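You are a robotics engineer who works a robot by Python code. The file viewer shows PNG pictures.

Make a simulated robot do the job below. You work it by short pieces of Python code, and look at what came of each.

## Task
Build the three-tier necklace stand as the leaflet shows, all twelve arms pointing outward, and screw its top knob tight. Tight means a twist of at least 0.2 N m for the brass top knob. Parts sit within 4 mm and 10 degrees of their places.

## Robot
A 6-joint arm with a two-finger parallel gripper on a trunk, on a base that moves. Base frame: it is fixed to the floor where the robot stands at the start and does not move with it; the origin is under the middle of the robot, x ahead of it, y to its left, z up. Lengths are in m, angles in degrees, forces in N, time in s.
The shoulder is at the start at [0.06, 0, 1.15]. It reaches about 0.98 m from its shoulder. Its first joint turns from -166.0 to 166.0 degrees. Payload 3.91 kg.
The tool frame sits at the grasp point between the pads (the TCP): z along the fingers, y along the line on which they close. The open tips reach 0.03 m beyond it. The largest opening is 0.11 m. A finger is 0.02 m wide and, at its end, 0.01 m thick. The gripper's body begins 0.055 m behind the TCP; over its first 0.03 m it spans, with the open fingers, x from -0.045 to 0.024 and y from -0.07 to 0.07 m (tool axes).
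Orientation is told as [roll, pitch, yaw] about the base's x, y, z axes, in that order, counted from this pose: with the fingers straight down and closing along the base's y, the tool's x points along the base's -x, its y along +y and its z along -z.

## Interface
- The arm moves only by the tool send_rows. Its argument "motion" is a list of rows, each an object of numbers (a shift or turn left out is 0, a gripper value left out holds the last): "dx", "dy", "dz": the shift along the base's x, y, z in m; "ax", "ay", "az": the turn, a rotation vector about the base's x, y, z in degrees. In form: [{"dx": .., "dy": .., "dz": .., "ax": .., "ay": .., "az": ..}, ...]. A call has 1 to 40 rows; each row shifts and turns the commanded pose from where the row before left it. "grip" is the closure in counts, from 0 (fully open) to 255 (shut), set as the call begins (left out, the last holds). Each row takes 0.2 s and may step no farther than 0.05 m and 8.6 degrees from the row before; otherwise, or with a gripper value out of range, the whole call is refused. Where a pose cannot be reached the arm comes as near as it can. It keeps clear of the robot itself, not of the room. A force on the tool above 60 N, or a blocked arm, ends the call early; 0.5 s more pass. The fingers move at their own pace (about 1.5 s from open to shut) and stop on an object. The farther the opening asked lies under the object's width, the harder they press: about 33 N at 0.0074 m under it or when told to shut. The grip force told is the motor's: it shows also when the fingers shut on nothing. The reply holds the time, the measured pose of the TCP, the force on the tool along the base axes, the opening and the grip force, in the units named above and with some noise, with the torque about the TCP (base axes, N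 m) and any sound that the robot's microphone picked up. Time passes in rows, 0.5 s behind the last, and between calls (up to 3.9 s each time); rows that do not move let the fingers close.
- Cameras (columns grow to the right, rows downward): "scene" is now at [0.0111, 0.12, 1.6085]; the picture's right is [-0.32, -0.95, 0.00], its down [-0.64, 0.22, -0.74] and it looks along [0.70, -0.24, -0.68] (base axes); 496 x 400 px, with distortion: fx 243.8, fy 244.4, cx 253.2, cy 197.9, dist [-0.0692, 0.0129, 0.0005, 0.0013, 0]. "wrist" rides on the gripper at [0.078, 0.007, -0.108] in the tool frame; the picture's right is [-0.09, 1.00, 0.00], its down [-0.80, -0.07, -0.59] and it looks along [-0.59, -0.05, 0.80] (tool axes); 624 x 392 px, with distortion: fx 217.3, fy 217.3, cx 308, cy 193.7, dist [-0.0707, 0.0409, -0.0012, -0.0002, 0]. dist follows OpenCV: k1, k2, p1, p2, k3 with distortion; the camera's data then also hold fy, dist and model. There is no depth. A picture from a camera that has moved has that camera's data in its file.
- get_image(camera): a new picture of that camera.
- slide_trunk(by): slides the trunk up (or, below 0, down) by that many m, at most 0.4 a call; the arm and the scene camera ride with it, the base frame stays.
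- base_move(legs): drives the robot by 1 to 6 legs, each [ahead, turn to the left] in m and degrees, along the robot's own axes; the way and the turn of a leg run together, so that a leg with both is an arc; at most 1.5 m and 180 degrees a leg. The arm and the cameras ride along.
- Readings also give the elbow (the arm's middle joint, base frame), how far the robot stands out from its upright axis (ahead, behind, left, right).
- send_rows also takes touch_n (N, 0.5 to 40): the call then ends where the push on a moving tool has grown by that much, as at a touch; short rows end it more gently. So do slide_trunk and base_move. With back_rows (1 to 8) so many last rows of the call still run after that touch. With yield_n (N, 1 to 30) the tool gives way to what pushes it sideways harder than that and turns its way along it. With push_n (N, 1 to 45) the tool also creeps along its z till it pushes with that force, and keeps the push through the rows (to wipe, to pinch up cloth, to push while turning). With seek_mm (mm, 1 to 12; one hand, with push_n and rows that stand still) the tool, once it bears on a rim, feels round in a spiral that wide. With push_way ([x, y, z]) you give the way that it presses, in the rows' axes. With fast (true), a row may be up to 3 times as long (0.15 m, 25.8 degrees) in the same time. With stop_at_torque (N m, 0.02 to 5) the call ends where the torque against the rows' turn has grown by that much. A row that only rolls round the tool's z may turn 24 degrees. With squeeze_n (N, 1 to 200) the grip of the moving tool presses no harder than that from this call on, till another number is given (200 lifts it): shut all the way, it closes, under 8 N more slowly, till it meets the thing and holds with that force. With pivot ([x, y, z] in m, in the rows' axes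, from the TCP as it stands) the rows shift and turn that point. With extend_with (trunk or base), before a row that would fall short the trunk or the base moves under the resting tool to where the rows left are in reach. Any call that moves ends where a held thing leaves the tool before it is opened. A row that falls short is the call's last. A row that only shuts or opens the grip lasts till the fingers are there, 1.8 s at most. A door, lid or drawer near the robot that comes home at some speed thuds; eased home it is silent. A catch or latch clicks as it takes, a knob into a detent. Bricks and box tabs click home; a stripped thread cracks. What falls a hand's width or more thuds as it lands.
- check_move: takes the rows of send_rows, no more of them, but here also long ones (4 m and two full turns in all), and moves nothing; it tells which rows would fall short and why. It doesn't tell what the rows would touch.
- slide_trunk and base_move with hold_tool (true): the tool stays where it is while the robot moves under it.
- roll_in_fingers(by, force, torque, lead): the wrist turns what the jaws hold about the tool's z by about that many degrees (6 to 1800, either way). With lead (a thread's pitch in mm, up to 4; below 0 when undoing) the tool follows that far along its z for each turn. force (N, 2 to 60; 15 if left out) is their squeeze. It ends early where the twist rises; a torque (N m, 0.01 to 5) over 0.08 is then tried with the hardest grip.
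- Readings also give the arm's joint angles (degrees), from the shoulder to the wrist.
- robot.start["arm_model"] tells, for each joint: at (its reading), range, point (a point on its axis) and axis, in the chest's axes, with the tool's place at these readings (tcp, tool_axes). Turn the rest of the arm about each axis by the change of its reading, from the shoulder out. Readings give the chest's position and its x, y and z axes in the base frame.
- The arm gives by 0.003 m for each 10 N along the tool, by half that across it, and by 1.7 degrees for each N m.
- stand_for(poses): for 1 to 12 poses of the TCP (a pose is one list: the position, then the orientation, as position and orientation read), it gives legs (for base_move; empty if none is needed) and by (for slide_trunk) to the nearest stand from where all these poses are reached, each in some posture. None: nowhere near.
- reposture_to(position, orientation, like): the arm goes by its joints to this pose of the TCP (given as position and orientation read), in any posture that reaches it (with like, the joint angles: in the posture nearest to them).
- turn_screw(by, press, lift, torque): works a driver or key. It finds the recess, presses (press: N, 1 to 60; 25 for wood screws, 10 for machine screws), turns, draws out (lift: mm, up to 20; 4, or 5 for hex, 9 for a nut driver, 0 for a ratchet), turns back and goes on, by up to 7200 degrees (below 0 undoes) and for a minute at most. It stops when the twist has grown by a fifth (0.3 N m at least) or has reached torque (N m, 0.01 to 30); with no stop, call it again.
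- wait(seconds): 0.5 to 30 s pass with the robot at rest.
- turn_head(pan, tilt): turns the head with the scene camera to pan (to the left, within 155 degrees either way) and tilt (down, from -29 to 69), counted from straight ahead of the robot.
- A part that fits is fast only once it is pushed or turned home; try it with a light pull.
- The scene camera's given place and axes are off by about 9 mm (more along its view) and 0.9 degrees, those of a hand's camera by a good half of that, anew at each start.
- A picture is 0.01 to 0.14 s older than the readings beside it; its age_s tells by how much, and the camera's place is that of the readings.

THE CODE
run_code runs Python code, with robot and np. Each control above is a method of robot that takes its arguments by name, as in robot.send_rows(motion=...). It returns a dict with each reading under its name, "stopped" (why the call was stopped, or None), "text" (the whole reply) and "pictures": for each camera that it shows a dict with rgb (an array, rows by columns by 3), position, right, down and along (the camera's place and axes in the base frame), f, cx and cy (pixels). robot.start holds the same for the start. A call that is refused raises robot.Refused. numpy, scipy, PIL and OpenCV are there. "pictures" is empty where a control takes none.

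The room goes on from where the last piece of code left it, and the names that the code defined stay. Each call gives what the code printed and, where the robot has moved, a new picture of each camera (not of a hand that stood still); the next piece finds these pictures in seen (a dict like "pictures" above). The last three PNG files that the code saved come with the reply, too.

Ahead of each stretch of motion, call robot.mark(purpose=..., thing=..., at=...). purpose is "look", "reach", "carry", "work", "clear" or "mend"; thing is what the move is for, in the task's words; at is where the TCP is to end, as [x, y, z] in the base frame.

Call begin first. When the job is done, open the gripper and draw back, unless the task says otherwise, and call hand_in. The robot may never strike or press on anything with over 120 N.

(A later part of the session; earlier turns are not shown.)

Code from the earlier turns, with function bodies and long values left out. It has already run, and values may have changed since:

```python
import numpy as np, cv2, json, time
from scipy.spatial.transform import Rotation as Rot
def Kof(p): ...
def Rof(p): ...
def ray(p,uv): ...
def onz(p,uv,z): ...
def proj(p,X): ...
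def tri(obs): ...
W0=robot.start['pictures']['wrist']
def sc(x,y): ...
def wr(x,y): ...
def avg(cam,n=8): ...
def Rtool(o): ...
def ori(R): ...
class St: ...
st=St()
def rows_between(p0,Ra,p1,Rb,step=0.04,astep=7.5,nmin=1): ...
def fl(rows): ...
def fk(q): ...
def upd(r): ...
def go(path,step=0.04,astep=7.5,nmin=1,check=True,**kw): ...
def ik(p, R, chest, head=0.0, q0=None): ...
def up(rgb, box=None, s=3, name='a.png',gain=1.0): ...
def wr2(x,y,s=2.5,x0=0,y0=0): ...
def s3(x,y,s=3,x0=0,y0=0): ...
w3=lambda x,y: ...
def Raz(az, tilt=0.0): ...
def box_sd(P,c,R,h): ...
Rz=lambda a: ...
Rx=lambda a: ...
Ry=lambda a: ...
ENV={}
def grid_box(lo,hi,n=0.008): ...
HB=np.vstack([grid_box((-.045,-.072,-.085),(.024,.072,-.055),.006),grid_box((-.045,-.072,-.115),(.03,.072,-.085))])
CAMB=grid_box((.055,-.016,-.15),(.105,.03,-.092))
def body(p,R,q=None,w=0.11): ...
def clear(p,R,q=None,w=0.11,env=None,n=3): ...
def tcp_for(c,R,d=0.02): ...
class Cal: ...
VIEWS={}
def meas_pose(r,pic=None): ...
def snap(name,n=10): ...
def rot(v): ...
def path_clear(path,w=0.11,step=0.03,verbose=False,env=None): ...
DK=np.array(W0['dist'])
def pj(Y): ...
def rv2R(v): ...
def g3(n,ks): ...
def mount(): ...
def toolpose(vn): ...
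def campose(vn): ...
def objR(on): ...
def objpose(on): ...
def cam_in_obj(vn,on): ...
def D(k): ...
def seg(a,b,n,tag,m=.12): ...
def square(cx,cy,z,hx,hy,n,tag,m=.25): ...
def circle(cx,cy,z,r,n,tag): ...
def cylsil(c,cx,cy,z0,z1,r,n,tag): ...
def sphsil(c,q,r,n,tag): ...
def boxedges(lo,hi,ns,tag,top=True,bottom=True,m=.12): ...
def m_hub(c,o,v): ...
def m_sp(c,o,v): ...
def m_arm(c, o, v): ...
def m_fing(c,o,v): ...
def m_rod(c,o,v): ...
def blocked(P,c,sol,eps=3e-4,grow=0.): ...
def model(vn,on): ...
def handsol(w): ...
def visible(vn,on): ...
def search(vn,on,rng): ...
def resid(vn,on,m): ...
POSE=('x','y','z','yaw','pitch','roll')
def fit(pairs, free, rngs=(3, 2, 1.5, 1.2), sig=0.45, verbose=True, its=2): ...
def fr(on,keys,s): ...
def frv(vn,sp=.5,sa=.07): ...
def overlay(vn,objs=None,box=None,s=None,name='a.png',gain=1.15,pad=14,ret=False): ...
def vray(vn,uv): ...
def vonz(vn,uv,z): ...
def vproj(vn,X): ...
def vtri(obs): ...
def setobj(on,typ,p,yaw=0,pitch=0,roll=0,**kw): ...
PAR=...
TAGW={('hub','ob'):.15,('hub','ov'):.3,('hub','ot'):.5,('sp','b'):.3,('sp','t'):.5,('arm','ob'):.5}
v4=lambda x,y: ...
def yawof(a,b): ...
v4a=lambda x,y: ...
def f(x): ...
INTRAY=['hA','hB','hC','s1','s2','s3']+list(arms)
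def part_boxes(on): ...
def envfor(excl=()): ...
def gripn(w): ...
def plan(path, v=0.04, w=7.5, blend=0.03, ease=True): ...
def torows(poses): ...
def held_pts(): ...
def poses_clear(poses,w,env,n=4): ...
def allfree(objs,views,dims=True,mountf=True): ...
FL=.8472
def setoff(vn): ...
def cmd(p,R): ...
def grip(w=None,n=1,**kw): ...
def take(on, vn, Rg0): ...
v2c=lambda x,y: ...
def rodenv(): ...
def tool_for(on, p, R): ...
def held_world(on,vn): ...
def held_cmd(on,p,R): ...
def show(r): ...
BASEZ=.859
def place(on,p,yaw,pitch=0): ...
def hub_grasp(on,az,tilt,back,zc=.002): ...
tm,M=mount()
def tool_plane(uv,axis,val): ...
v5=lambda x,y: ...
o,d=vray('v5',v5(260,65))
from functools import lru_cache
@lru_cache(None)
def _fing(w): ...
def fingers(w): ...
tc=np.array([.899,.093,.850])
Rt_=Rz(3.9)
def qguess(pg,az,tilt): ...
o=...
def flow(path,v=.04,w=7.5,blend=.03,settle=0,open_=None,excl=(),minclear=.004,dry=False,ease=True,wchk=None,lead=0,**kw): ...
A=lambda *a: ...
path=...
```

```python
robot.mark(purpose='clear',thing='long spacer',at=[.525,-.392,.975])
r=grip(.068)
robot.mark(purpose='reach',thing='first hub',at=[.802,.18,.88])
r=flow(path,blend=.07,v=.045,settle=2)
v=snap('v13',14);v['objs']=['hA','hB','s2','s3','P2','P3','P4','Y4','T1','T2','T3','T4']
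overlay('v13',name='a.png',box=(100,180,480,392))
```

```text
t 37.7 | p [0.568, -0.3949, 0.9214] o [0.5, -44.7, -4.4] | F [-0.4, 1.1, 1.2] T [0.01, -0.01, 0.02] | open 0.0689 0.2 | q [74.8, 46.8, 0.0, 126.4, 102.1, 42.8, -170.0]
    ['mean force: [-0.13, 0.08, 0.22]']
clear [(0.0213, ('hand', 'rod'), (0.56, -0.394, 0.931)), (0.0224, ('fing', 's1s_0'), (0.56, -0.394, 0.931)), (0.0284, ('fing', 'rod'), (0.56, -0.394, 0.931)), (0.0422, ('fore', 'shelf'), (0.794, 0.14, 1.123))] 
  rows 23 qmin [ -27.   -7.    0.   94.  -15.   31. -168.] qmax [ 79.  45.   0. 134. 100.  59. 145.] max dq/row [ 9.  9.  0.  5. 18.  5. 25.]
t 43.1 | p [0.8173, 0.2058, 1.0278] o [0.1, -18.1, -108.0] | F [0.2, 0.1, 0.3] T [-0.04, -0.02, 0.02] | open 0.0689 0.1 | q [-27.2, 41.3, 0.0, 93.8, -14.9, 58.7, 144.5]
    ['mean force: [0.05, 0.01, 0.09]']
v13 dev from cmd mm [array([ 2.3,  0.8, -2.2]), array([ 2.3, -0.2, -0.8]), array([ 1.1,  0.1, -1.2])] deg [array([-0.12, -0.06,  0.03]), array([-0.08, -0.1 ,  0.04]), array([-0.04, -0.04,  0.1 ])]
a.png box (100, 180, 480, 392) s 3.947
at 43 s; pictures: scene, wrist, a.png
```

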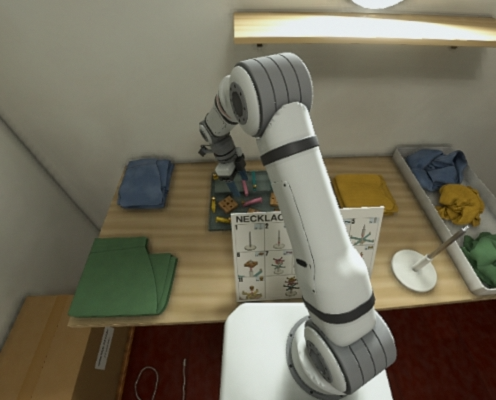

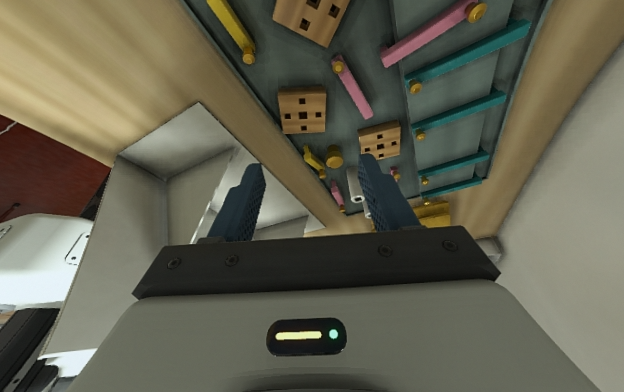

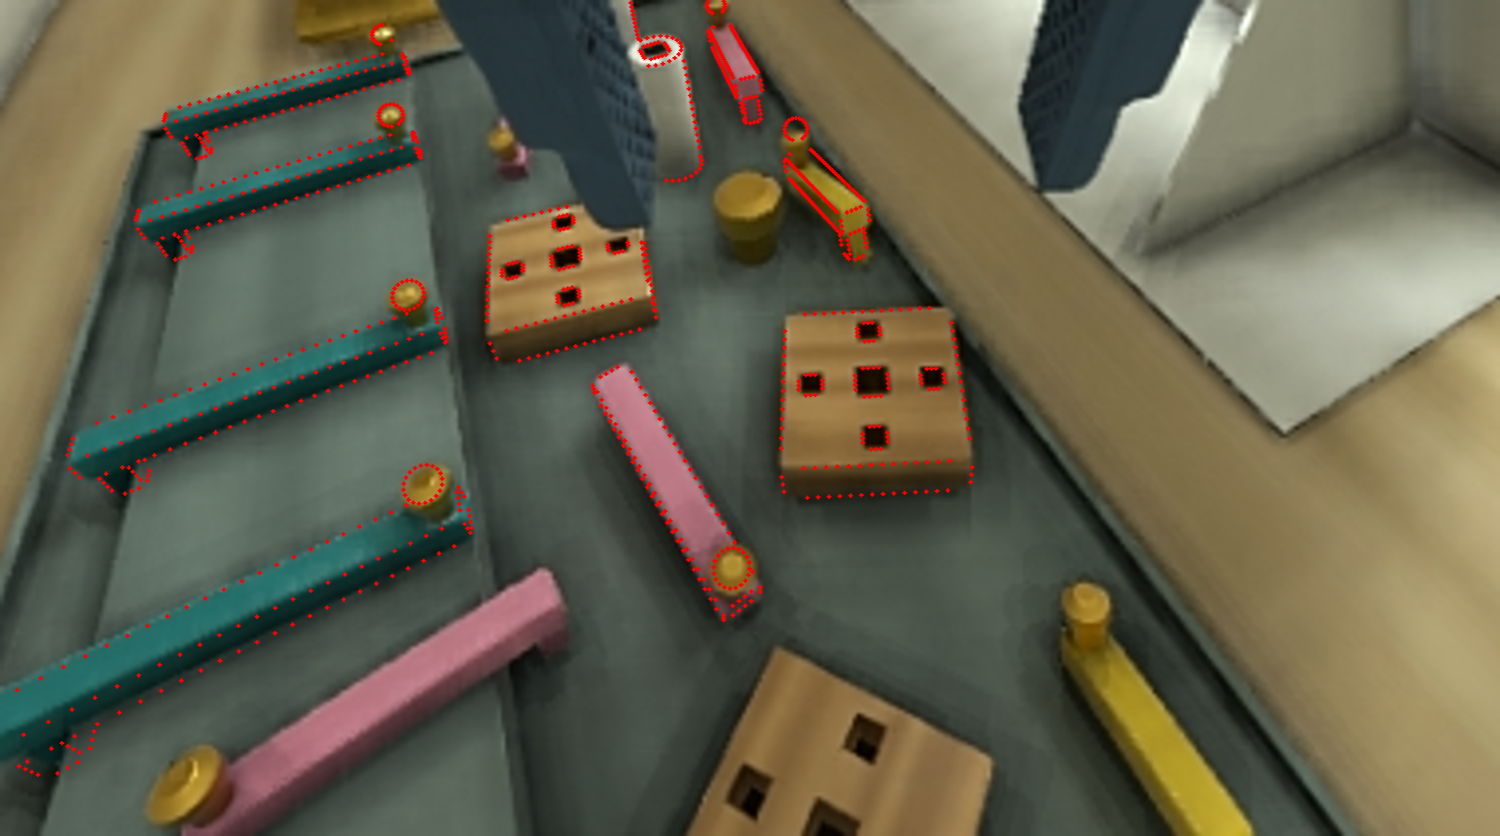

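```python
TAGW[('arm','ball')]=.03;TAGW[('arm','pb')]=.3
VIEWS['v13']['objs']=['F','hA','hB','hC','s2','P1','P2','P4','Y3','Y4','T1','T2','T3','T4']
for k in ('T1','T2','T3','T4','P1','Y1'): PAR[k+'.pitch']=0.;PAR[k+'.z']=865.3
vs=['v2','v3','v4','v5','v6','v13']
pairs=[(vn,on) for vn in vs for on in VIEWS[vn]['objs'] if on!='rod' and not (vn=='v6' and on=='s1')]
free=allfree(INTRAY+['s1'],vs)
for k in ('T1','T2','T3','T4','P1','Y1'): free[k+'.pitch']=(0,.2)
free['pp.x']=(0,.4);free['pp.y']=(0,.4)
fit(pairs,free,rngs=(2,1.5,1.2),verbose=2)
setoff('v13')
overlay('v13',[o for o in VIEWS['v13']['objs'] if o!='F'],name='a.png',box=(100,180,480,392))
```

```text
hA x=876.36(0.25) y=56.39(0.28) z=863.99(0.35) yaw=-5.42(0.20)
  hB x=792.03(0.27) y=153.78(0.30) z=863.84(0.38) yaw=-21.17(0.22)
  hC x=848.76(0.34) y=255.49(0.38) z=863.62(0.47) yaw=41.79(0.27)
  s2 x=821.43(0.24) y=2.16(0.26) z=910.83(0.38) yaw=4.75(1.84)
  s3 x=828.39(0.26) y=-101.37(0.30) z=890.76(0.35) yaw=4.17(1.14)
  T1 x=1015.35(0.42) y=156.51(0.40) z=865.13(0.40) yaw=-176.00(0.17) pitch=0.03(0.15)
  T2 x=1019.81(0.38) y=82.94(0.37) z=865.20(0.38) yaw=-176.07(0.16) pitch=0.06(0.12)
  T3 x=1027.74(0.39) y=-27.95(0.38) z=865.07(0.37) yaw=-176.46(0.16) pitch=0.08(0.10)
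  T4 x=1032.51(0.43) y=-101.44(0.40) z=864.89(0.40) yaw=-176.31(0.17) pitch=0.04(0.14)
  P1 x=901.06(0.33) y=183.73(0.35) z=864.74(0.40) yaw=11.87(0.19) pitch=-0.07(0.17)
  P2 x=869.00(0.28) y=125.89(0.35) z=862.74(0.40) yaw=103.87(0.18) pitch=12.01(0.28)
  P3 x=876.12(0.28) y=-91.09(0.34) z=863.63(0.37) yaw=77.41(0.12) pitch=13.17(0.20)
  P4 x=780.36(0.25) y=-15.17(0.32) z=863.02(0.38) yaw=-94.61(0.14) pitch=12.75(0.25)
  Y1 x=1011.26(1.36) y=286.27(1.35) z=864.67(2.23) yaw=131.44(0.94) pitch=-0.01(0.20)
  Y2 x=823.45(0.72) y=313.80(1.49) z=856.43(2.43) yaw=7.88(0.90) pitch=19.03(1.27)
  Y3 x=772.80(0.37) y=290.17(0.52) z=862.27(0.54) yaw=-91.49(0.24) pitch=17.66(0.76)
  Y4 x=769.97(0.27) y=85.68(0.35) z=862.45(0.45) yaw=-84.38(0.24) pitch=16.24(0.70)
  s1 x=824.94(0.24) y=-49.64(0.27) z=935.57(0.35) yaw=4.51(1.57)
  hub W=57.47(0.12) r=19.92(0.06) s=7.71(0.08) c=10.66(0.13) H=17.28(0.28)
  sp D=22.31(0.06) c=10.70(0.08)
  L s1=87.02(1.40) s2=62.90(1.15) s3=43.48(0.41) T=104.57(0.21) P=79.53(0.23) Y=53.98(0.31)
  arm w=11.63(0.04) h=10.46(0.07) e=5.52(0.13) p=7.27(0.10) pl=13.96(0.25) bi=5.11(0.34) bz=13.26(0.40) br=4.61(0.21)
  m x=3.40(0.16) y=-0.99(0.15) z=0.24(0.41) a=-0.09(0.05) b=-0.29(0.07) c=0.56(0.05)
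  f w=19.46(0.09) z=29.82(0.36) dy=0.56(0.08)
  v2 x=0.22(0.44) y=-0.00(0.42) z=0.27(0.44) a=-0.02(0.06) b=-0.04(0.05) c=0.01(0.06)
  v3 x=0.09(0.36) y=0.03(0.37) z=-0.30(0.37) a=0.01(0.05) b=0.01(0.05) c=0.04(0.04)
  v4 x=-0.46(0.27) y=0.01(0.27) z=0.32(0.26) a=0.05(0.05) b=0.05(0.05) c=0.00(0.04)
  v5 x=0.28(0.25) y=-0.03(0.31) z=-0.45(0.26) a=-0.02(0.05) b=-0.06(0.05) c=-0.03(0.04)
  v6 x=-0.19(0.24) y=-0.03(0.30) z=-0.09(0.27) a=-0.01(0.05) b=0.10(0.05) c=0.03(0.04)
  v13 x=0.23(0.31) y=0.13(0.37) z=0.23(0.29) a=-0.02(0.06) b=0.02(0.05) c=-0.04(0.04)
  pp x=-0.33(0.16) y=0.06(0.23)
offset mm [ 2.15  0.47 -1.33] deg [-0.1  -0.04  0.01]
a.png box (100, 180, 480, 392) s 3.947
at 43 s; pictures: a.png
```

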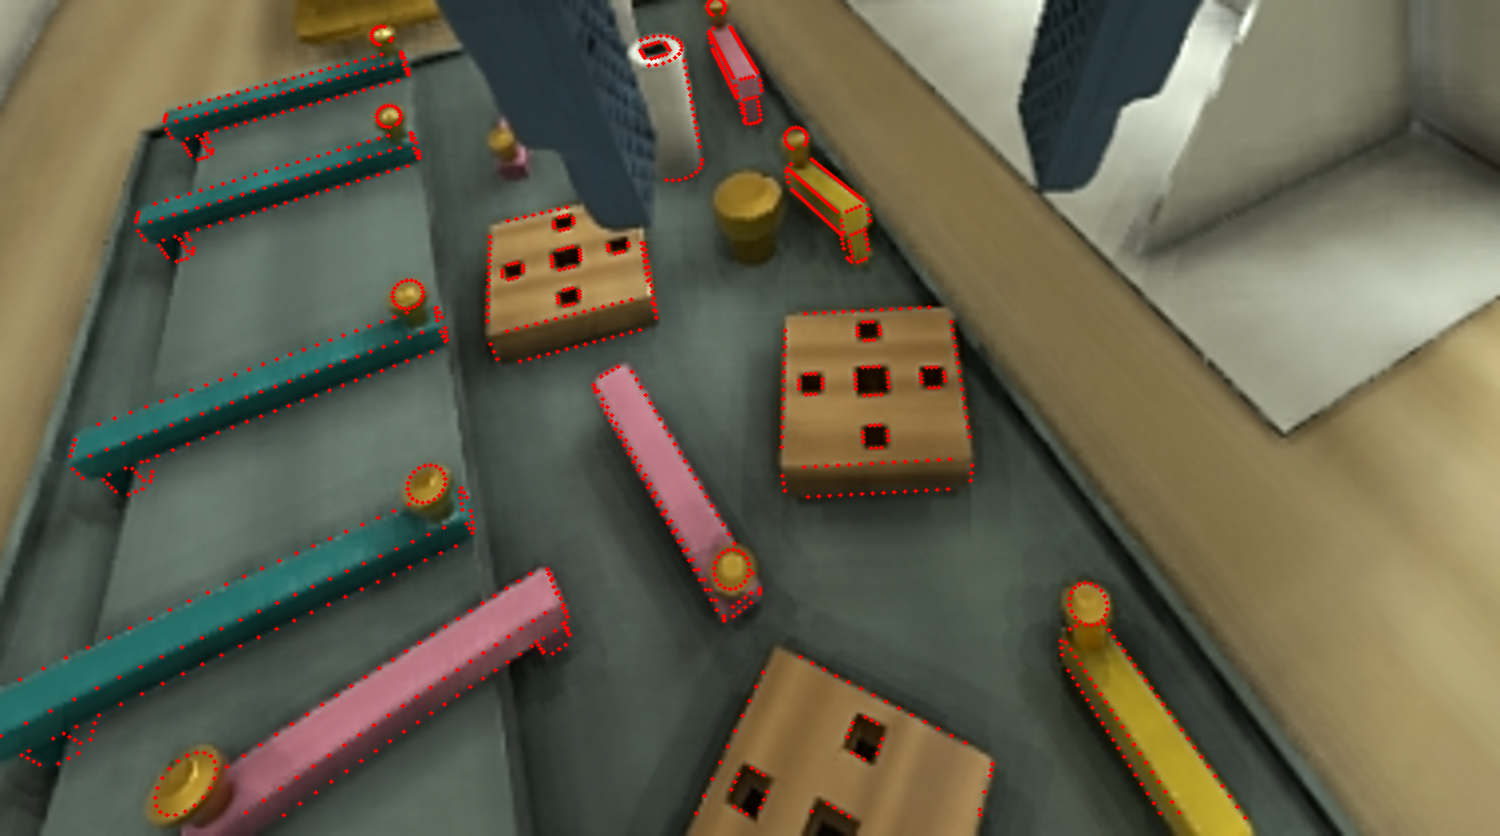

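```python
PAR['arm.pl']=15.;PAR['hub.H']=17.
az=PAR['hB.yaw']-90;pg,Rg=hub_grasp('hB',az,33,.012);print(pg)
pre=pg+A(0,0,.024)-Rg[:,2]*.012
r=flow([cmd(pre,Rg)],settle=2)
v=snap('v14',10);v['objs']=['hA','hB','s2','P2','Y4','T2']
fit([('v14',on) for on in v['objs']],frv('v14',.6,.1),rngs=(2,1.5,1.2));setoff('v14')
overlay('v14',name='a.png',box=(150,180,480,392))
flow([cmd(pg,Rg)],dry=True,excl=['hB'])
```

```text
[0.8017 0.1787 0.8798]
clear [(0.0211, ('fing', 'hB_0'), (0.802, 0.184, 0.915)), (0.0235, ('fing', 'P2_0'), (0.802, 0.184, 0.915)), (0.0295, ('fing', 'rimF'), (0.802, 0.184, 0.915)), (0.0304, ('fing', 'P2_2'), (0.802, 0.184, 0.915))] 
  rows 5 qmin [-29.  42.   0.  89. -23.  59. 145.] qmax [-27.  57.   0.  94. -15.  63. 156.] max dq/row [0. 4. 0. 2. 3. 1. 3.]
t 44.6 | p [0.8029, 0.184, 0.914] o [-0.1, -33.0, -111.0] | F [0.2, 0.1, 0.7] T [-0.03, 0.02, 0.0] | open 0.0689 0.0 | q [-28.8, 57.1, 0.0, 88.3, -23.1, 63.0, 155.7]
    ['mean force: [-0.43, 0.15, -0.09]']
v14 dev from cmd mm [array([ 1. , -0.3, -1.2]), array([ 1.7, -0.3, -0.8]), array([ 2.7, -0.6, -1.4])] deg [array([-0.07,  0.04,  0.13]), array([-0.04,  0.01,  0.08]), array([-0.01,  0.04,  0.17])]
  v14 x=0.21(0.09) y=0.49(0.23) z=0.16(0.18) a=-0.07(0.07) b=-0.10(0.04) c=0.01(0.04)
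  stat {'v14:hA': (109, 0.31), 'v14:hB': (31, 0.67), 'v14:P2': (87, 0.32), 'v14:Y4': (101, 0.34), 'v14:T2': (78, 0.4)}
offset mm [ 1.91  0.1  -1.  ] deg [-0.11 -0.07  0.13]
a.png box (150, 180, 480, 392) s 4.545
clear [(0.0021, ('fing', 'rimF'), (0.8, 0.179, 0.881)), (0.0029, ('fing', 'floor'), (0.8, 0.179, 0.881)), (0.009, ('fing', 'P2_0'), (0.8, 0.179, 0.881)), (0.0169, ('fing', 'P2_2'), (0.8, 0.179, 0.881))] 
  rows 1 qmin [-29.  59.   0.  88. -24.  60. 156.] qmax [-28.  60.   0.  88. -23.  61. 157.] max dq/row [0. 4. 0. 1. 1. 3. 1.]
at 45 s; pictures: scene, wrist, a.png
```

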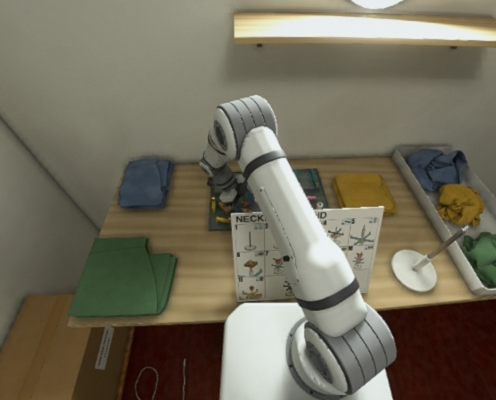

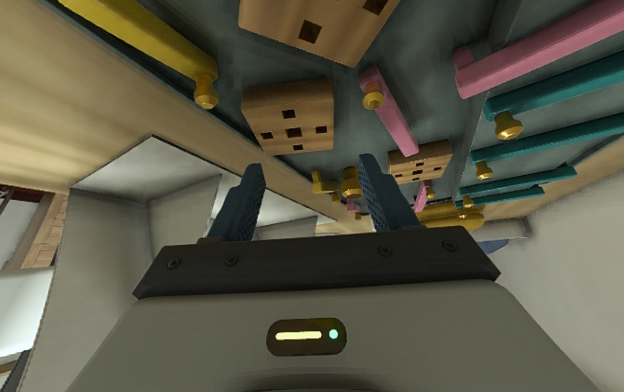

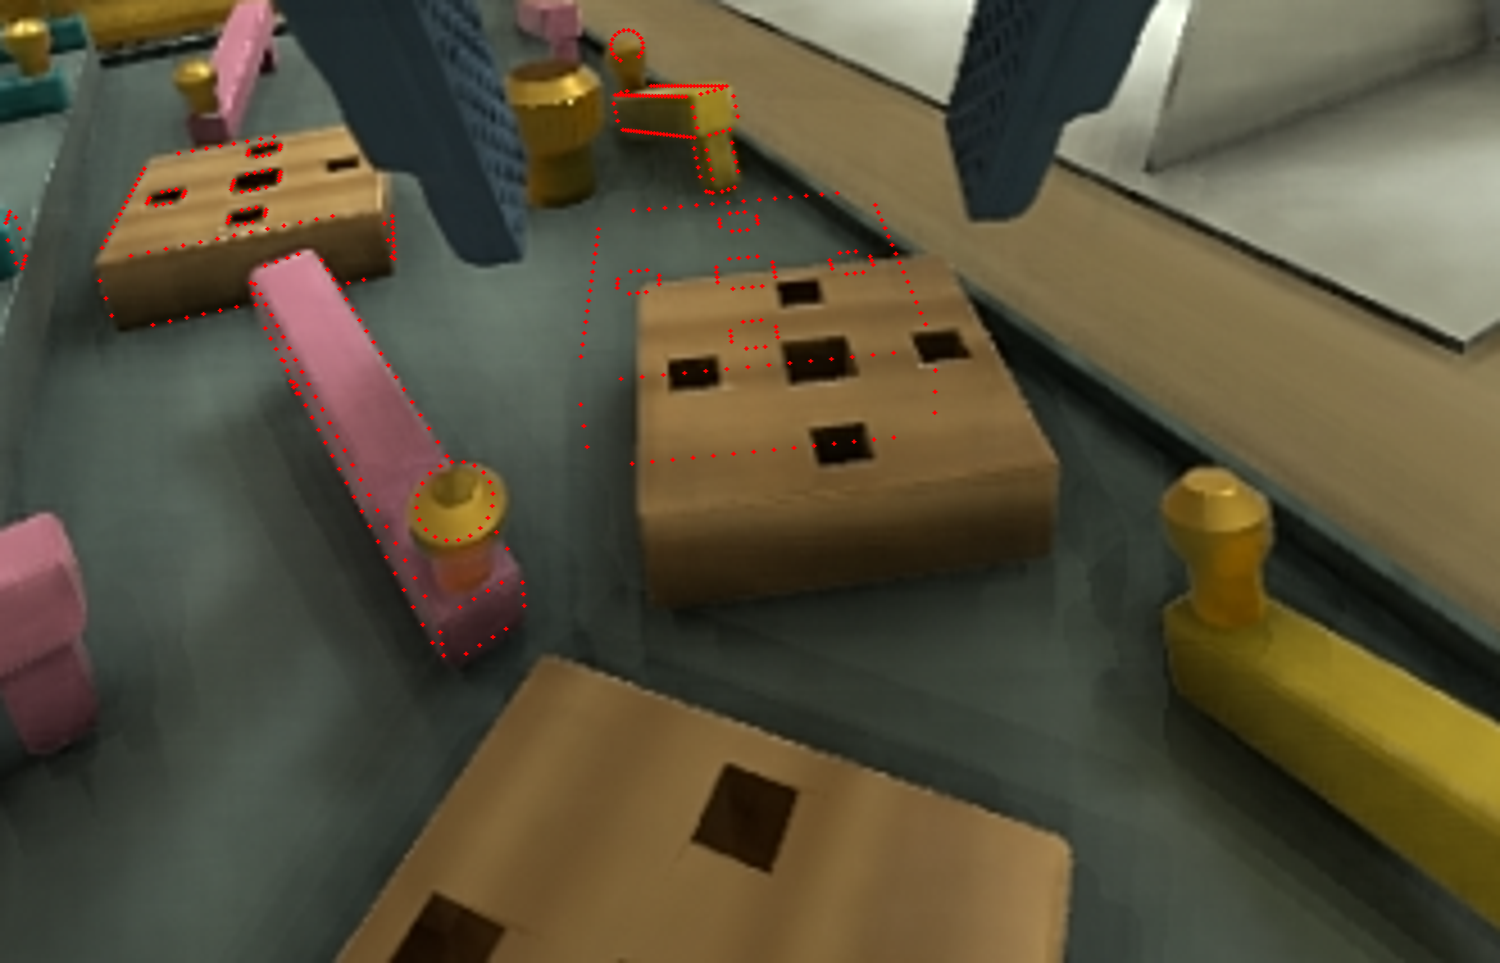

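```python
old=[PAR['hB.'+k] for k in POSE]
setobj('hB_old','hub',A(*old[:3])*1e-3,old[3])
for vn in ('v2','v3','v4','v5','v13'): VIEWS[vn]['objs']=[('hB_old' if o=='hB' else o) for o in VIEWS[vn]['objs']]
f=lambda x,y:wr2(x,y,4.545,150,180)
c=vonz('v14',f(819,359),.8639);yw=yawof(vonz('v14',f(941,346),.8639),vonz('v14',f(694,372),.8639));print(c,yw)
setobj('hB','hub',c,yw)
VIEWS['v14']['objs']=['hA','hB','hC','P2','Y4','Y3','T2','T1','P1']
fit([('v14',on) for on in VIEWS['v14']['objs']],{**frv('v14',.6,.1),**fr('hB','x y yaw',3),'hB.z':(863.9,.1)},rngs=(3,2,1.5,1.2));setoff('v14')
overlay('v14',name='a.png',box=(60,180,560,392))
v2_=avg('wrist',4);print('change since',np.abs(cv2.GaussianBlur(v2_['rgbf']-VIEWS['v14']['img'],(0,0),1.5)).max())
S=avg('scene',8);up(S['rgb'],(195,160,330,240),10,'b.png',1.2)
```

```text
[0.7932 0.184  0.8639] -20.44151282524084
  v14 x=0.22(0.05) y=0.23(0.09) z=0.31(0.07) a=0.01(0.03) b=-0.07(0.03) c=0.02(0.03)
  hB x=793.35(0.09) y=183.65(0.16) yaw=-19.65(0.21) z=863.92(0.09)
  stat {'v14:hA': (109, 0.32), 'v14:hB': (126, 0.27), 'v14:hC': (41, 0.82), 'v14:P2': (86, 0.29), 'v14:Y4': (100, 0.34), 'v14:Y3': (69, 0.6), 'v14:T2': (79, 0.42), 'v14:T1': (48, 0.44), 'v14:P1': (55, 0.45)}
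offset mm [ 1.93 -0.16 -0.84] deg [-0.03 -0.04  0.14]
a.png box (60, 180, 560, 392) s 3.0
change since 4.6141467
at 45 s; pictures: a.png, b.png
```

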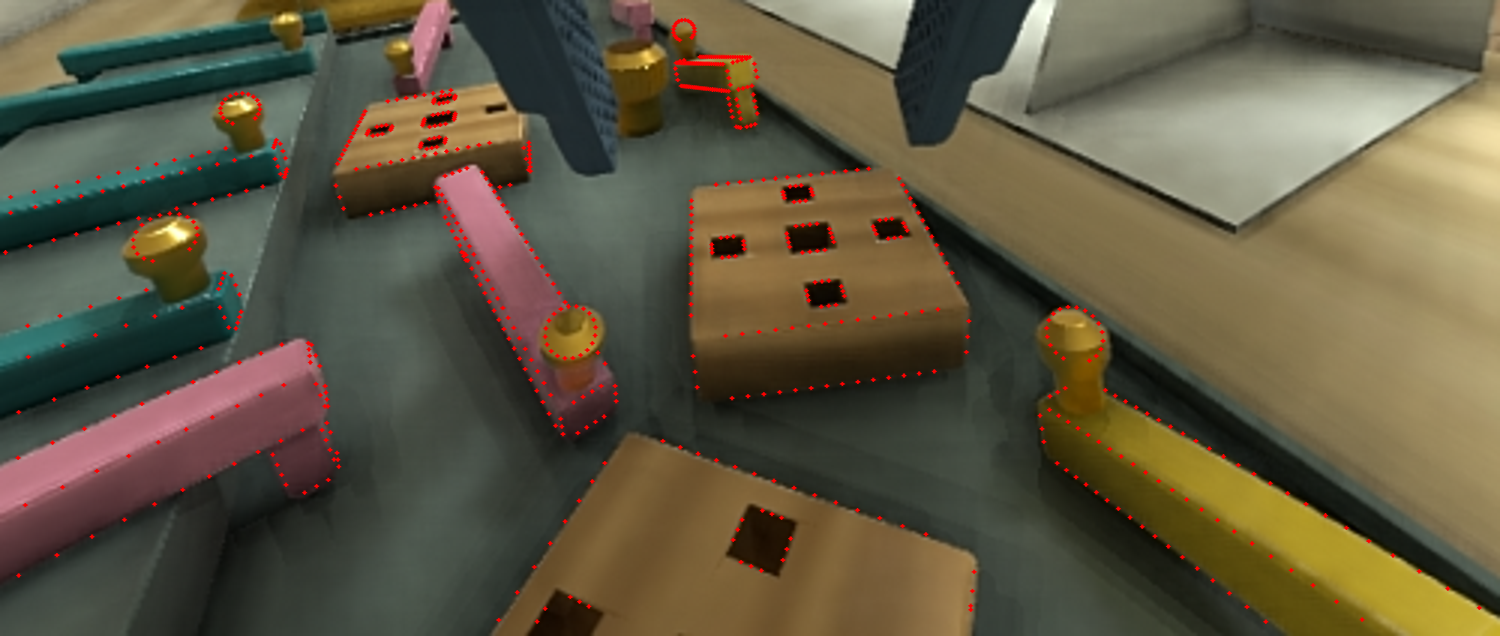

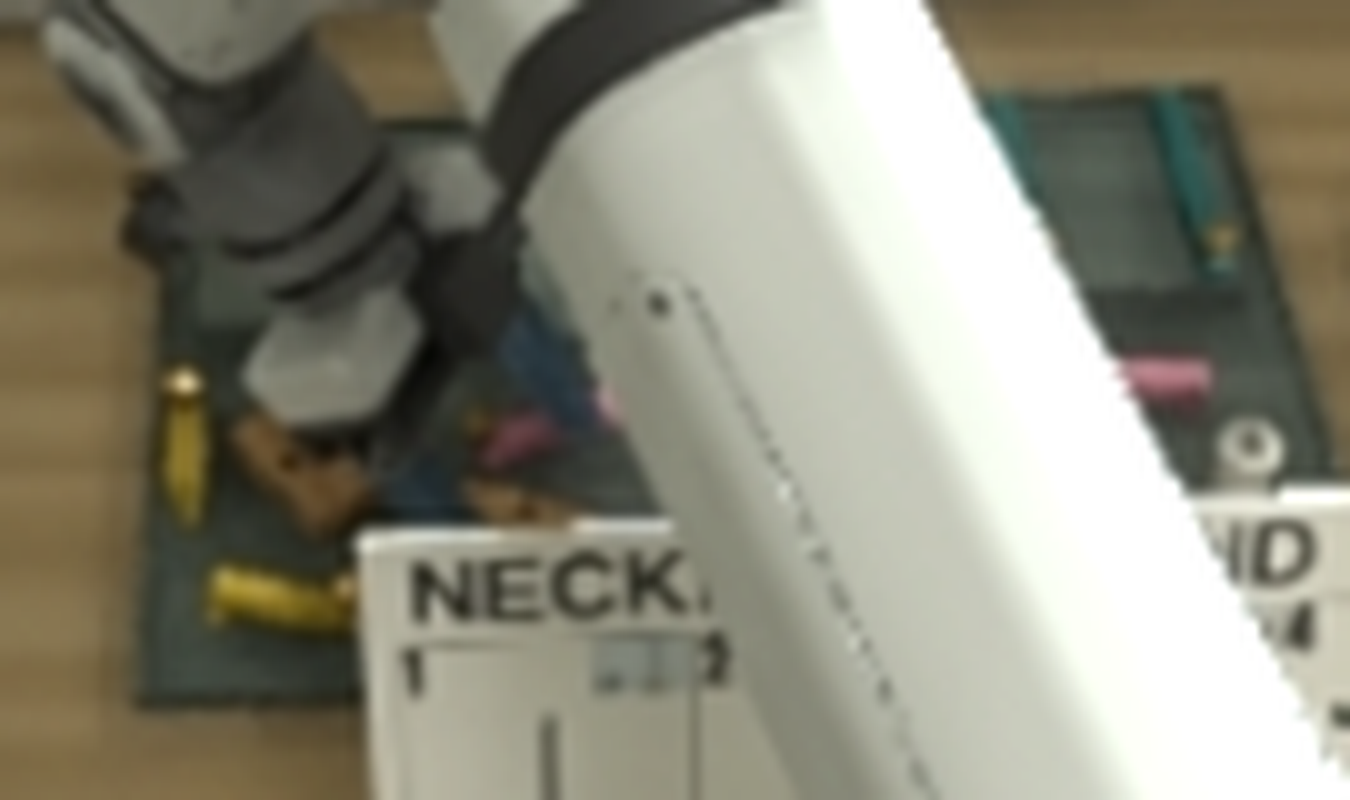

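```python
az=PAR['hB.yaw']-90
for tilt,back,w in ((33,.012,.069),(33,.008,.067),(36,.004,.067),(40,0.0,.067),(30,.015,.067)):
    pg,Rg=hub_grasp('hB',az,tilt,back)
    q,e,o=clear(pg,Rg,st.last['joint angles'],w,envfor(['hB','floor']),n=4);print(tilt,back,w,pg,o)
```

```text
33 0.012 0.069 [0.8023 0.2088 0.8798] [(-0.0033, 'fing', 'P2_2'), (-0.0002, 'fing', 'P2_3'), (0.0027, 'fing', 'P2_0'), (0.0045, 'fing', 'Y3_2')]
33 0.008 0.067 [0.801  0.205  0.8798] [(-0.0025, 'fing', 'P2_2'), (0.0, 'fing', 'P2_3'), (0.0048, 'fing', 'rimF'), (0.0055, 'fing', 'P2_0')]
36 0.004 0.067 [0.8001 0.2026 0.8793] [(-0.0014, 'fing', 'P2_2'), (0.001, 'fing', 'P2_3'), (0.004, 'fing', 'rimF'), (0.007, 'fing', 'P2_0')]
40 0.0 0.067 [0.7994 0.2006 0.8786] [(-0.0006, 'fing', 'P2_2'), (0.0019, 'fing', 'P2_3'), (0.003, 'fing', 'rimF'), (0.0082, 'fing', 'P2_0')]
30 0.015 0.067 [0.8029 0.2103 0.8802] [(-0.0027, 'fing', 'P2_2'), (0.0014, 'fing', 'P2_3'), (0.0024, 'fing', 'P2_0'), (0.0034, 'fing', 'Y3_2')]
at 45 s; pictures: none, as the robot has not moved
```

```python
def hand_clear(p,R,w,env,n=3):
    out=[]
    for k,P in (('hand',HB@R.T+p),('cam',CAMB@R.T+p),('fing',fingers(w)@R.T+p)):
        for nme,b in env.items():
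            if np.linalg.norm(b[0]-p)-np.linalg.norm(b[2])>.2: continue
            out.append((round(float(box_sd(P,*b).min()),4),k,nme))
    out.sort();return out[:n]
def rodgap(tilt,back,zc):
    t=np.radians(tilt);d=(zc+.03*np.cos(t)+.01*np.sin(t)-.010)/np.cos(t);return back+(.055+d)*np.sin(t)-.045*np.cos(t)-.005
env=envfor(['hB','floor']);res=[]
for az0 in (-90,180):
  az=PAR['hB.yaw']+az0
  for tilt in (30,34,38,42,45):
    for back in (-.006,-.003,0,.004,.008,.012,.016):
      for zc in (.003,.005):
        if rodgap(tilt,back,zc)<.011: continue
        for lat in (0,-.001):
            pg,Rg=hub_grasp('hB',az,tilt,back,zc);pg=pg+Rg[:,1]*lat
            o=hand_clear(pg,Rg,.0655,env);res.append((o[0][0],round(az),tilt,back,zc,lat,round(rodgap(tilt,back,zc),4),o))
res.sort(reverse=True)
for a in (-110,160):
    for x in [x for x in res if x[1]==a][:6]: print(x)
```

```text
(0.0019, -110, 42, -0.006, 0.005, -0.001, np.float64(0.014), [(0.0019, 'fing', 'P2_2'), (0.003, 'fing', 'rimF'), (0.0055, 'fing', 'P2_3')])
(0.0017, -110, 42, -0.006, 0.003, -0.001, np.float64(0.0122), [(0.0017, 'fing', 'rimF'), (0.002, 'fing', 'P2_2'), (0.0056, 'fing', 'P2_3')])
(0.0015, -110, 42, -0.006, 0.003, 0, np.float64(0.0122), [(0.0015, 'fing', 'P2_2'), (0.0024, 'fing', 'rimF'), (0.0051, 'fing', 'P2_3')])
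(0.0013, -110, 42, -0.006, 0.005, 0, np.float64(0.014), [(0.0013, 'fing', 'P2_2'), (0.0038, 'fing', 'rimF'), (0.0051, 'fing', 'P2_3')])
(0.0012, -110, 34, 0.016, 0.005, -0.001, np.float64(0.0216), [(0.0012, 'fing', 'P2_2'), (0.0014, 'fing', 'Y3_2'), (0.0033, 'fing', 'P2_0')])
(0.001, -110, 38, 0, 0.003, -0.001, np.float64(0.0112), [(0.001, 'fing', 'P2_2'), (0.0033, 'fing', 'rimF'), (0.0037, 'fing', 'P2_3')])
(0.0103, 160, 38, 0, 0.005, 0, np.float64(0.0128), [(0.0103, 'cam', 'T1_2'), (0.0112, 'fing', 'hC_0'), (0.0136, 'fing', 'P2_2')])
(0.0103, 160, 38, 0, 0.005, -0.001, np.float64(0.0128), [(0.0103, 'cam', 'T1_2'), (0.0107, 'fing', 'hC_0'), (0.0136, 'fing', 'P2_2')])
(0.0102, 160, 38, 0.004, 0.005, 0, np.float64(0.0168), [(0.0102, 'fing', 'hC_0'), (0.0104, 'fing', 'P2_2'), (0.0123, 'cam', 'T1_2')])
(0.0098, 160, 38, 0.004, 0.005, -0.001, np.float64(0.0168), [(0.0098, 'fing', 'hC_0'), (0.0104, 'fing', 'P2_2'), (0.0123, 'cam', 'T1_2')])
(0.0097, 160, 34, 0.008, 0.005, 0, np.float64(0.0136), [(0.0097, 'fing', 'P2_2'), (0.0105, 'fing', 'hC_0'), (0.0143, 'fing', 'P2_3')])
(0.0097, 160, 34, 0.008, 0.005, -0.001, np.float64(0.0136), [(0.0097, 'fing', 'P2_2'), (0.0097, 'fing', 'hC_0'), (0.0144, 'fing', 'P2_3')])
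at 45 s; pictures: none, as the robot has not moved
```

```python
# Y2 rests like the other yellow arms: constrain height and pitch
VIEWS['v5']['objs'].append('Y2');VIEWS['v4']['objs'].append('Y2')
PAR['Y2.z']=862.3;PAR['Y2.pitch']=17.8;PAR['Y2.x']=823.0;PAR['Y2.y']=310.3
fit([('v3','Y2'),('v5','Y2'),('v4','Y2')],{**fr('Y2','x y yaw',2),'Y2.z':(862.3,.3),'Y2.pitch':(17.8,.5)},rngs=(2,1.5,1.2))
env=envfor(['hC','floor']);res=[]
az=PAR['hC.yaw']-90
for tilt in (30,33,36,39,42):
    for back in (-.003,0,.004,.008,.012,.016):
      for zc in (.003,):
        if rodgap(tilt,back,zc)<.012: continue
        for lat in (0,-.001):
            pg,Rg=hub_grasp('hC',az,tilt,back,zc);pg=pg+Rg[:,1]*lat
            o=hand_clear(pg,Rg,.067,env);res.append((o[0][0],round(az),tilt,back,zc,lat,round(rodgap(tilt,back,zc),4),o))
res.sort(reverse=True)
for x in res[:10]: print(x)
overlay('v3',['Y2','hC'],name='a.png')
```

```text
Y2 x=822.40(0.23) y=310.47(0.26) yaw=7.13(0.59) z=862.13(0.21) pitch=17.86(0.39)
  stat {'v3:Y2': (122, 0.24), 'v5:Y2': (108, 0.52)}
(0.0041, -48, 42, -0.003, 0.003, -0.001, np.float64(0.0152), [(0.0041, 'fing', 'Y2_2'), (0.0069, 'fing', 'Y2_3'), (0.0129, 'fing', 'Y2_0')])
(0.004, -48, 39, 0, 0.003, -0.001, np.float64(0.0129), [(0.004, 'fing', 'Y2_2'), (0.0065, 'fing', 'Y2_3'), (0.0125, 'fing', 'Y2_0')])
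(0.0035, -48, 39, 0.012, 0.003, -0.001, np.float64(0.0249), [(0.0035, 'fing', 'Y2_2'), (0.0038, 'fing', 'Y2_0'), (0.0055, 'fing', 'Y2_3')])
(0.0034, -48, 36, 0.012, 0.003, -0.001, np.float64(0.0197), [(0.0034, 'fing', 'Y2_2'), (0.0047, 'fing', 'Y2_0'), (0.0055, 'fing', 'Y2_3')])
(0.0034, -48, 33, 0.012, 0.003, -0.001, np.float64(0.0145), [(0.0034, 'fing', 'Y2_2'), (0.0054, 'fing', 'Y2_3'), (0.0055, 'fing', 'Y2_0')])
(0.0033, -48, 42, 0, 0.003, -0.001, np.float64(0.0182), [(0.0033, 'fing', 'Y2_2'), (0.0056, 'fing', 'Y2_3'), (0.0113, 'fing', 'Y2_0')])
(0.0032, -48, 42, -0.003, 0.003, 0, np.float64(0.0152), [(0.0032, 'fing', 'Y2_2'), (0.0062, 'fing', 'Y2_3'), (0.0128, 'fing', 'Y2_0')])
(0.003, -48, 42, 0.012, 0.003, -0.001, np.float64(0.0302), [(0.003, 'fing', 'Y2_0'), (0.0036, 'fing', 'Y2_2'), (0.0056, 'fing', 'Y2_3')])
(0.003, -48, 39, 0, 0.003, 0, np.float64(0.0129), [(0.003, 'fing', 'Y2_2'), (0.0057, 'fing', 'Y2_3'), (0.0125, 'fing', 'Y2_0')])
(0.0029, -48, 39, 0.004, 0.003, -0.001, np.float64(0.0169), [(0.0029, 'fing', 'Y2_2'), (0.0051, 'fing', 'Y2_3'), (0.0098, 'fing', 'Y2_0')])
a.png box (154, 262, 235, 328) s 10
at 45 s; pictures: a.png
```

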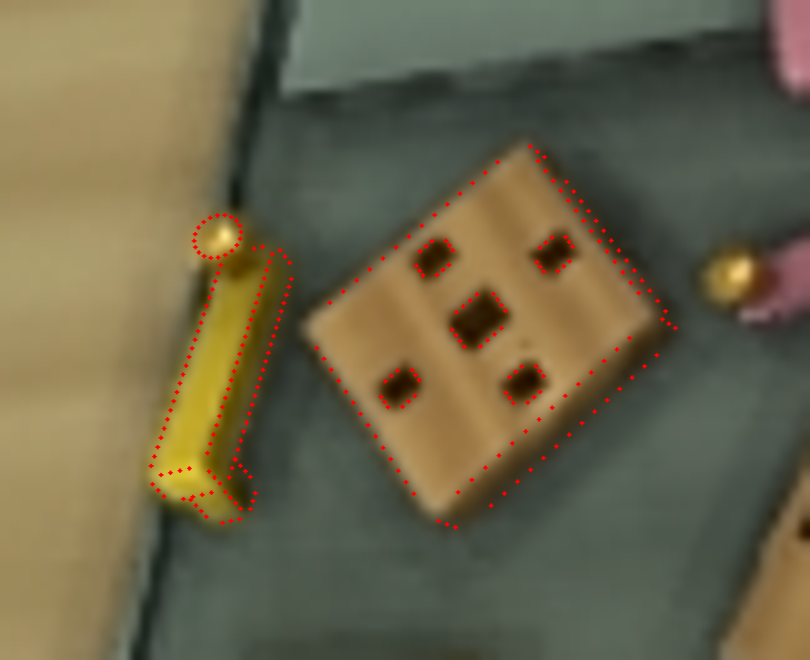

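```python
az=PAR['hC.yaw']-90;pg,Rg=hub_grasp('hC',az,40,0.0,.0025);pg=pg-Rg[:,1]*.0008
pre=pg+A(0,0,.010)-Rg[:,2]*.035
robot.mark(purpose='reach',thing='first hub',at=pg.tolist())
r=flow([(A(.815,.245,.945),Raz(-80,36)),cmd(pre,Rg)],settle=2,open_=.0662)
v=snap('v15',10);v['objs']=['hA','hB','hC','P2','P1','Y2','Y3','T1','T2']
fit([('v15',on) for on in v['objs']],frv('v15',.6,.1),rngs=(2,1.5,1.2));setoff('v15')
overlay('v15',name='a.png',box=(120,180,520,392))
```

```text
clear [(0.0148, ('fing', 'Y2_2'), (0.819, 0.286, 0.917)), (0.0183, ('fing', 'P2_2'), (0.806, 0.206, 0.926)), (0.019, ('fing', 'Y2_3'), (0.819, 0.286, 0.917)), (0.02, ('fing', 'Y3_2'), (0.818, 0.279, 0.922))] 
  rows 10 qmin [-43.  55.   0.  89. -59.  48. 140.] qmax [-29.  57.   0.  96. -24.  63. 155.] max dq/row [2. 1. 0. 2. 5. 3. 3.]
t 47.1 | p [0.8208, 0.2863, 0.9179] o [-0.1, -40.2, -48.1] | F [-0.9, 0.2, 0.2] T [0.0, 0.0, -0.01] | open 0.0659 0.1 | q [-43.0, 55.5, 0.0, 95.5, -59.3, 48.5, 139.6]
    ['mean force: [0.04, 0.21, 0.15]']
v15 dev from cmd mm [array([1.8, 0.7, 1.1]), array([1.4, 0.3, 0.5]), array([ 1.4,  0.7, -0.3])] deg [array([-0.23, -0.12,  0.18]), array([-0.15, -0.07,  0.24]), array([-0.08,  0.06,  0.29])]
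  v15 x=-0.46(0.07) y=-0.29(0.11) z=-0.80(0.10) a=0.04(0.03) b=0.06(0.03) c=-0.03(0.03)
  stat {'v15:hA': (7, 0.27), 'v15:hB': (139, 0.24), 'v15:hC': (131, 0.29), 'v15:P2': (56, 0.44), 'v15:P1': (111, 0.44), 'v15:Y2': (94, 0.59), 'v15:Y3': (98, 0.54), 'v15:T1': (66, 0.42), 'v15:T2': (88, 0.48)}
offset mm [ 1.14  0.32 -0.25] deg [-0.12  0.02  0.21]
a.png box (120, 180, 520, 392) s 3.75
at 47 s; pictures: scene, wrist, a.png
```

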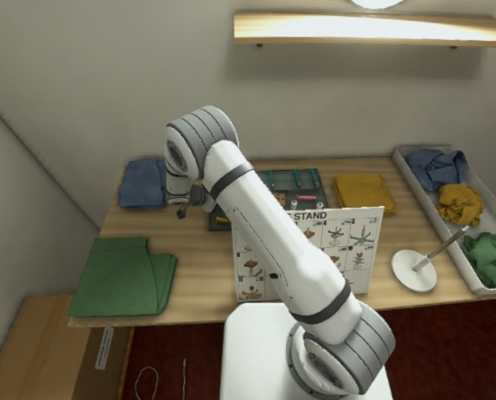

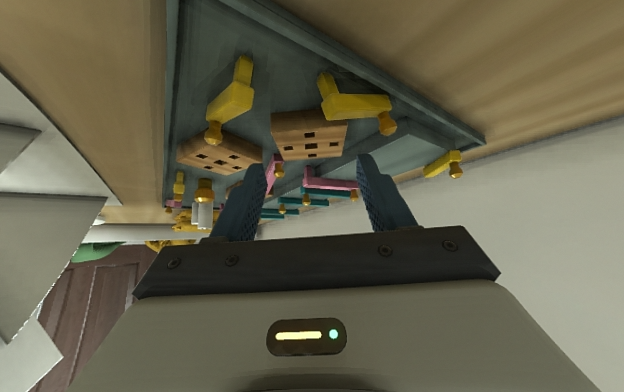

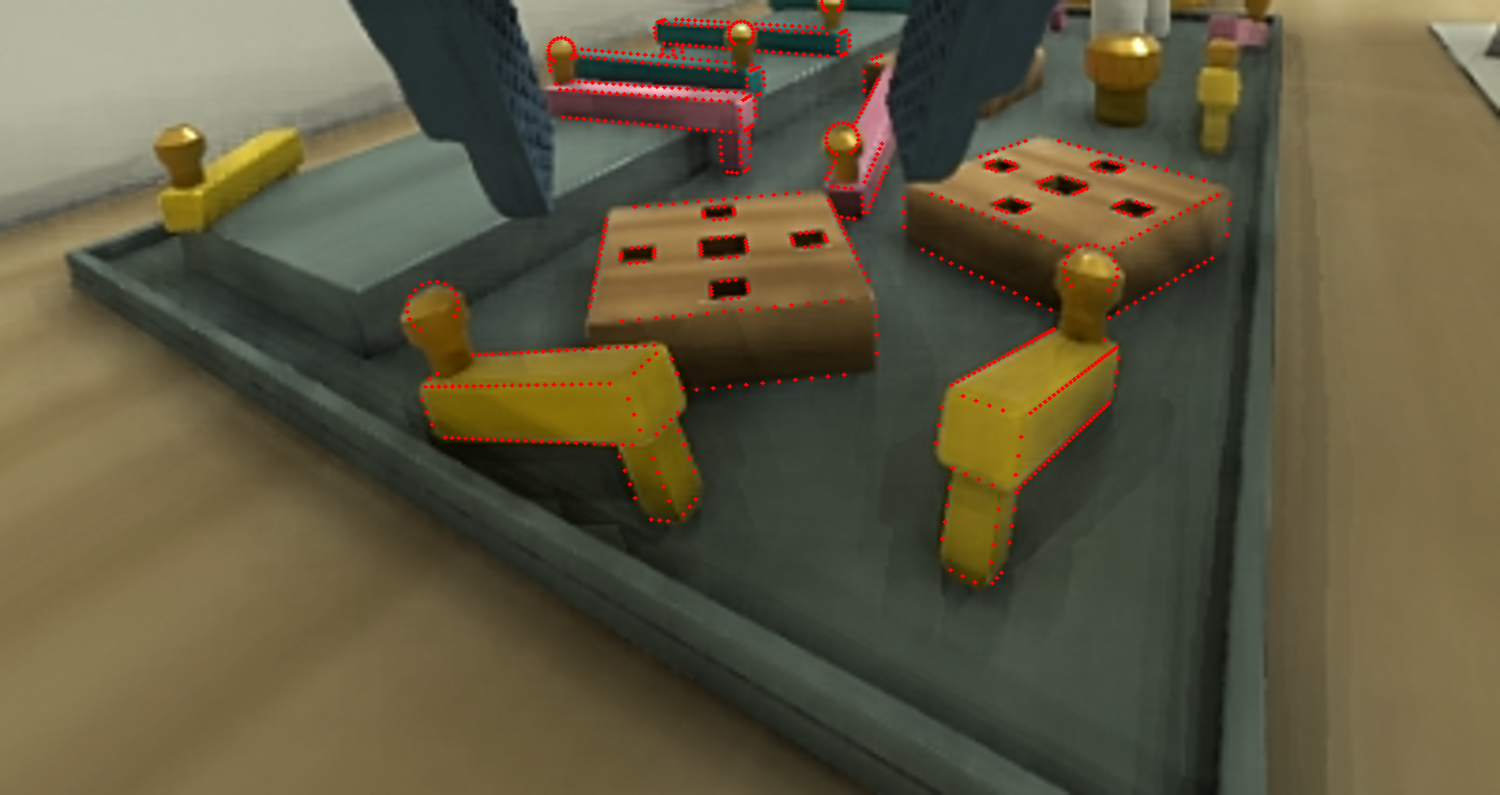

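```python
VIEWS['v15']['objs'].append('Y1')
fit([(vn,on) for vn in ('v3','v13','v14','v15') for on in VIEWS[vn]['objs'] if on in ('hC','hB','Y1','Y2','Y3','P1','P2','T1')],{**frv('v15',.6,.1),**fr('hC','x y yaw',1),**fr('hB','x y yaw',1),**fr('Y2','x y yaw',1),**fr('Y3','x y yaw',1),**fr('Y1','x y yaw',2)},rngs=(2,1.5,1.2),verbose=2);setoff('v15')
az=PAR['hC.yaw']-90;pg,Rg=hub_grasp('hC',az,40,0.0,.0025);pg=pg-Rg[:,1]*.0006
r=flow([cmd(pg-Rg[:,2]*.02,Rg),cmd(pg,Rg)],v=.008,blend=.008,ease=False,excl=['hC'],minclear=.001,touch_n=4)
if r['stopped'] is None:
    r=grip()
    v=snap('v16',10);v['objs']=['hB','hC','P2','P1','Y2','Y3','T1']
    fit([('v16',on) for on in v['objs'] if on!='hC'],frv('v16',.6,.1),rngs=(2,1.5,1.2));setoff('v16')
    overlay('v16',name='a.png',box=(120,180,520,392))
```

```text
v15 x=-0.53(0.08) y=-0.25(0.14) z=-0.79(0.11) a=0.06(0.04) b=0.07(0.03) c=-0.00(0.04)
  hC x=848.81(0.06) y=255.49(0.05) yaw=41.45(0.15)
  hB x=793.36(0.06) y=183.66(0.08) yaw=-19.68(0.19)
  Y2 x=822.05(0.14) y=310.20(0.11) yaw=7.92(0.22)
  Y3 x=772.78(0.07) y=290.27(0.12) yaw=-91.40(0.13)
  Y1 x=1010.66(0.28) y=286.29(0.24) yaw=130.57(0.45)
offset mm [ 1.06  0.36 -0.24] deg [-0.1   0.02  0.24]
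clear [(0.0027, ('fing', 'floor'), (0.835, 0.269, 0.879)), (0.0048, ('fing', 'Y2_2'), (0.832, 0.272, 0.885)), (0.0072, ('fing', 'Y2_3'), (0.834, 0.27, 0.882)), (0.0125, ('fing', 'Y2_0'), (0.835, 0.269, 0.879))] 
  rows 6 qmin [-43.  56.   0.  94. -62.  46. 140.] qmax [-41.  60.   0.  95. -59.  48. 142.] max dq/row [0. 1. 0. 0. 1. 0. 0.]
t 49.3 | p [0.8352, 0.2702, 0.8802] o [-0.1, -39.9, -48.9] | F [0.6, -0.5, 0.6] T [-0.01, 0.01, 0.0] | open 0.0659 0.1 | q [-40.6, 60.1, 0.0, 93.3, -62.2, 46.6, 141.8]
t 50.3 | p [0.837, 0.2689, 0.8796] o [-0.1, -39.9, -48.9] | F [0.0, 0.2, 0.2] T [0.0, 0.02, 0.02] | open 0.0567 32.6 | q [-40.6, 60.1, 0.0, 93.1, -62.1, 46.6, 141.6]
    ['mean force: [0.12, -0.17, 0.07]']
v16 dev from cmd mm [array([1.9, 0.4, 0.3]), array([1.6, 0.8, 0.9]), array([ 2. ,  0.9, -0.2])] deg [array([-0.07,  0.15, -0.17]), array([-0.09,  0.08, -0.  ]), array([-0.06,  0.2 ,  0.08])]
  v16 x=-0.62(0.05) y=0.15(0.10) z=-0.03(0.05) a=-0.15(0.03) b=0.03(0.03) c=0.02(0.04)
  stat {'v16:hB': (106, 0.31), 'v16:P2': (12, 1.12), 'v16:P1': (85, 0.56), 'v16:Y2': (88, 0.81), 'v16:Y3': (92, 0.43), 'v16:T1': (41, 0.48)}
offset mm [1.23 0.81 0.24] deg [-0.22  0.18 -0.01]
a.png box (120, 180, 520, 392) s 3.75
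at 50 s; pictures: scene, wrist, a.png
```

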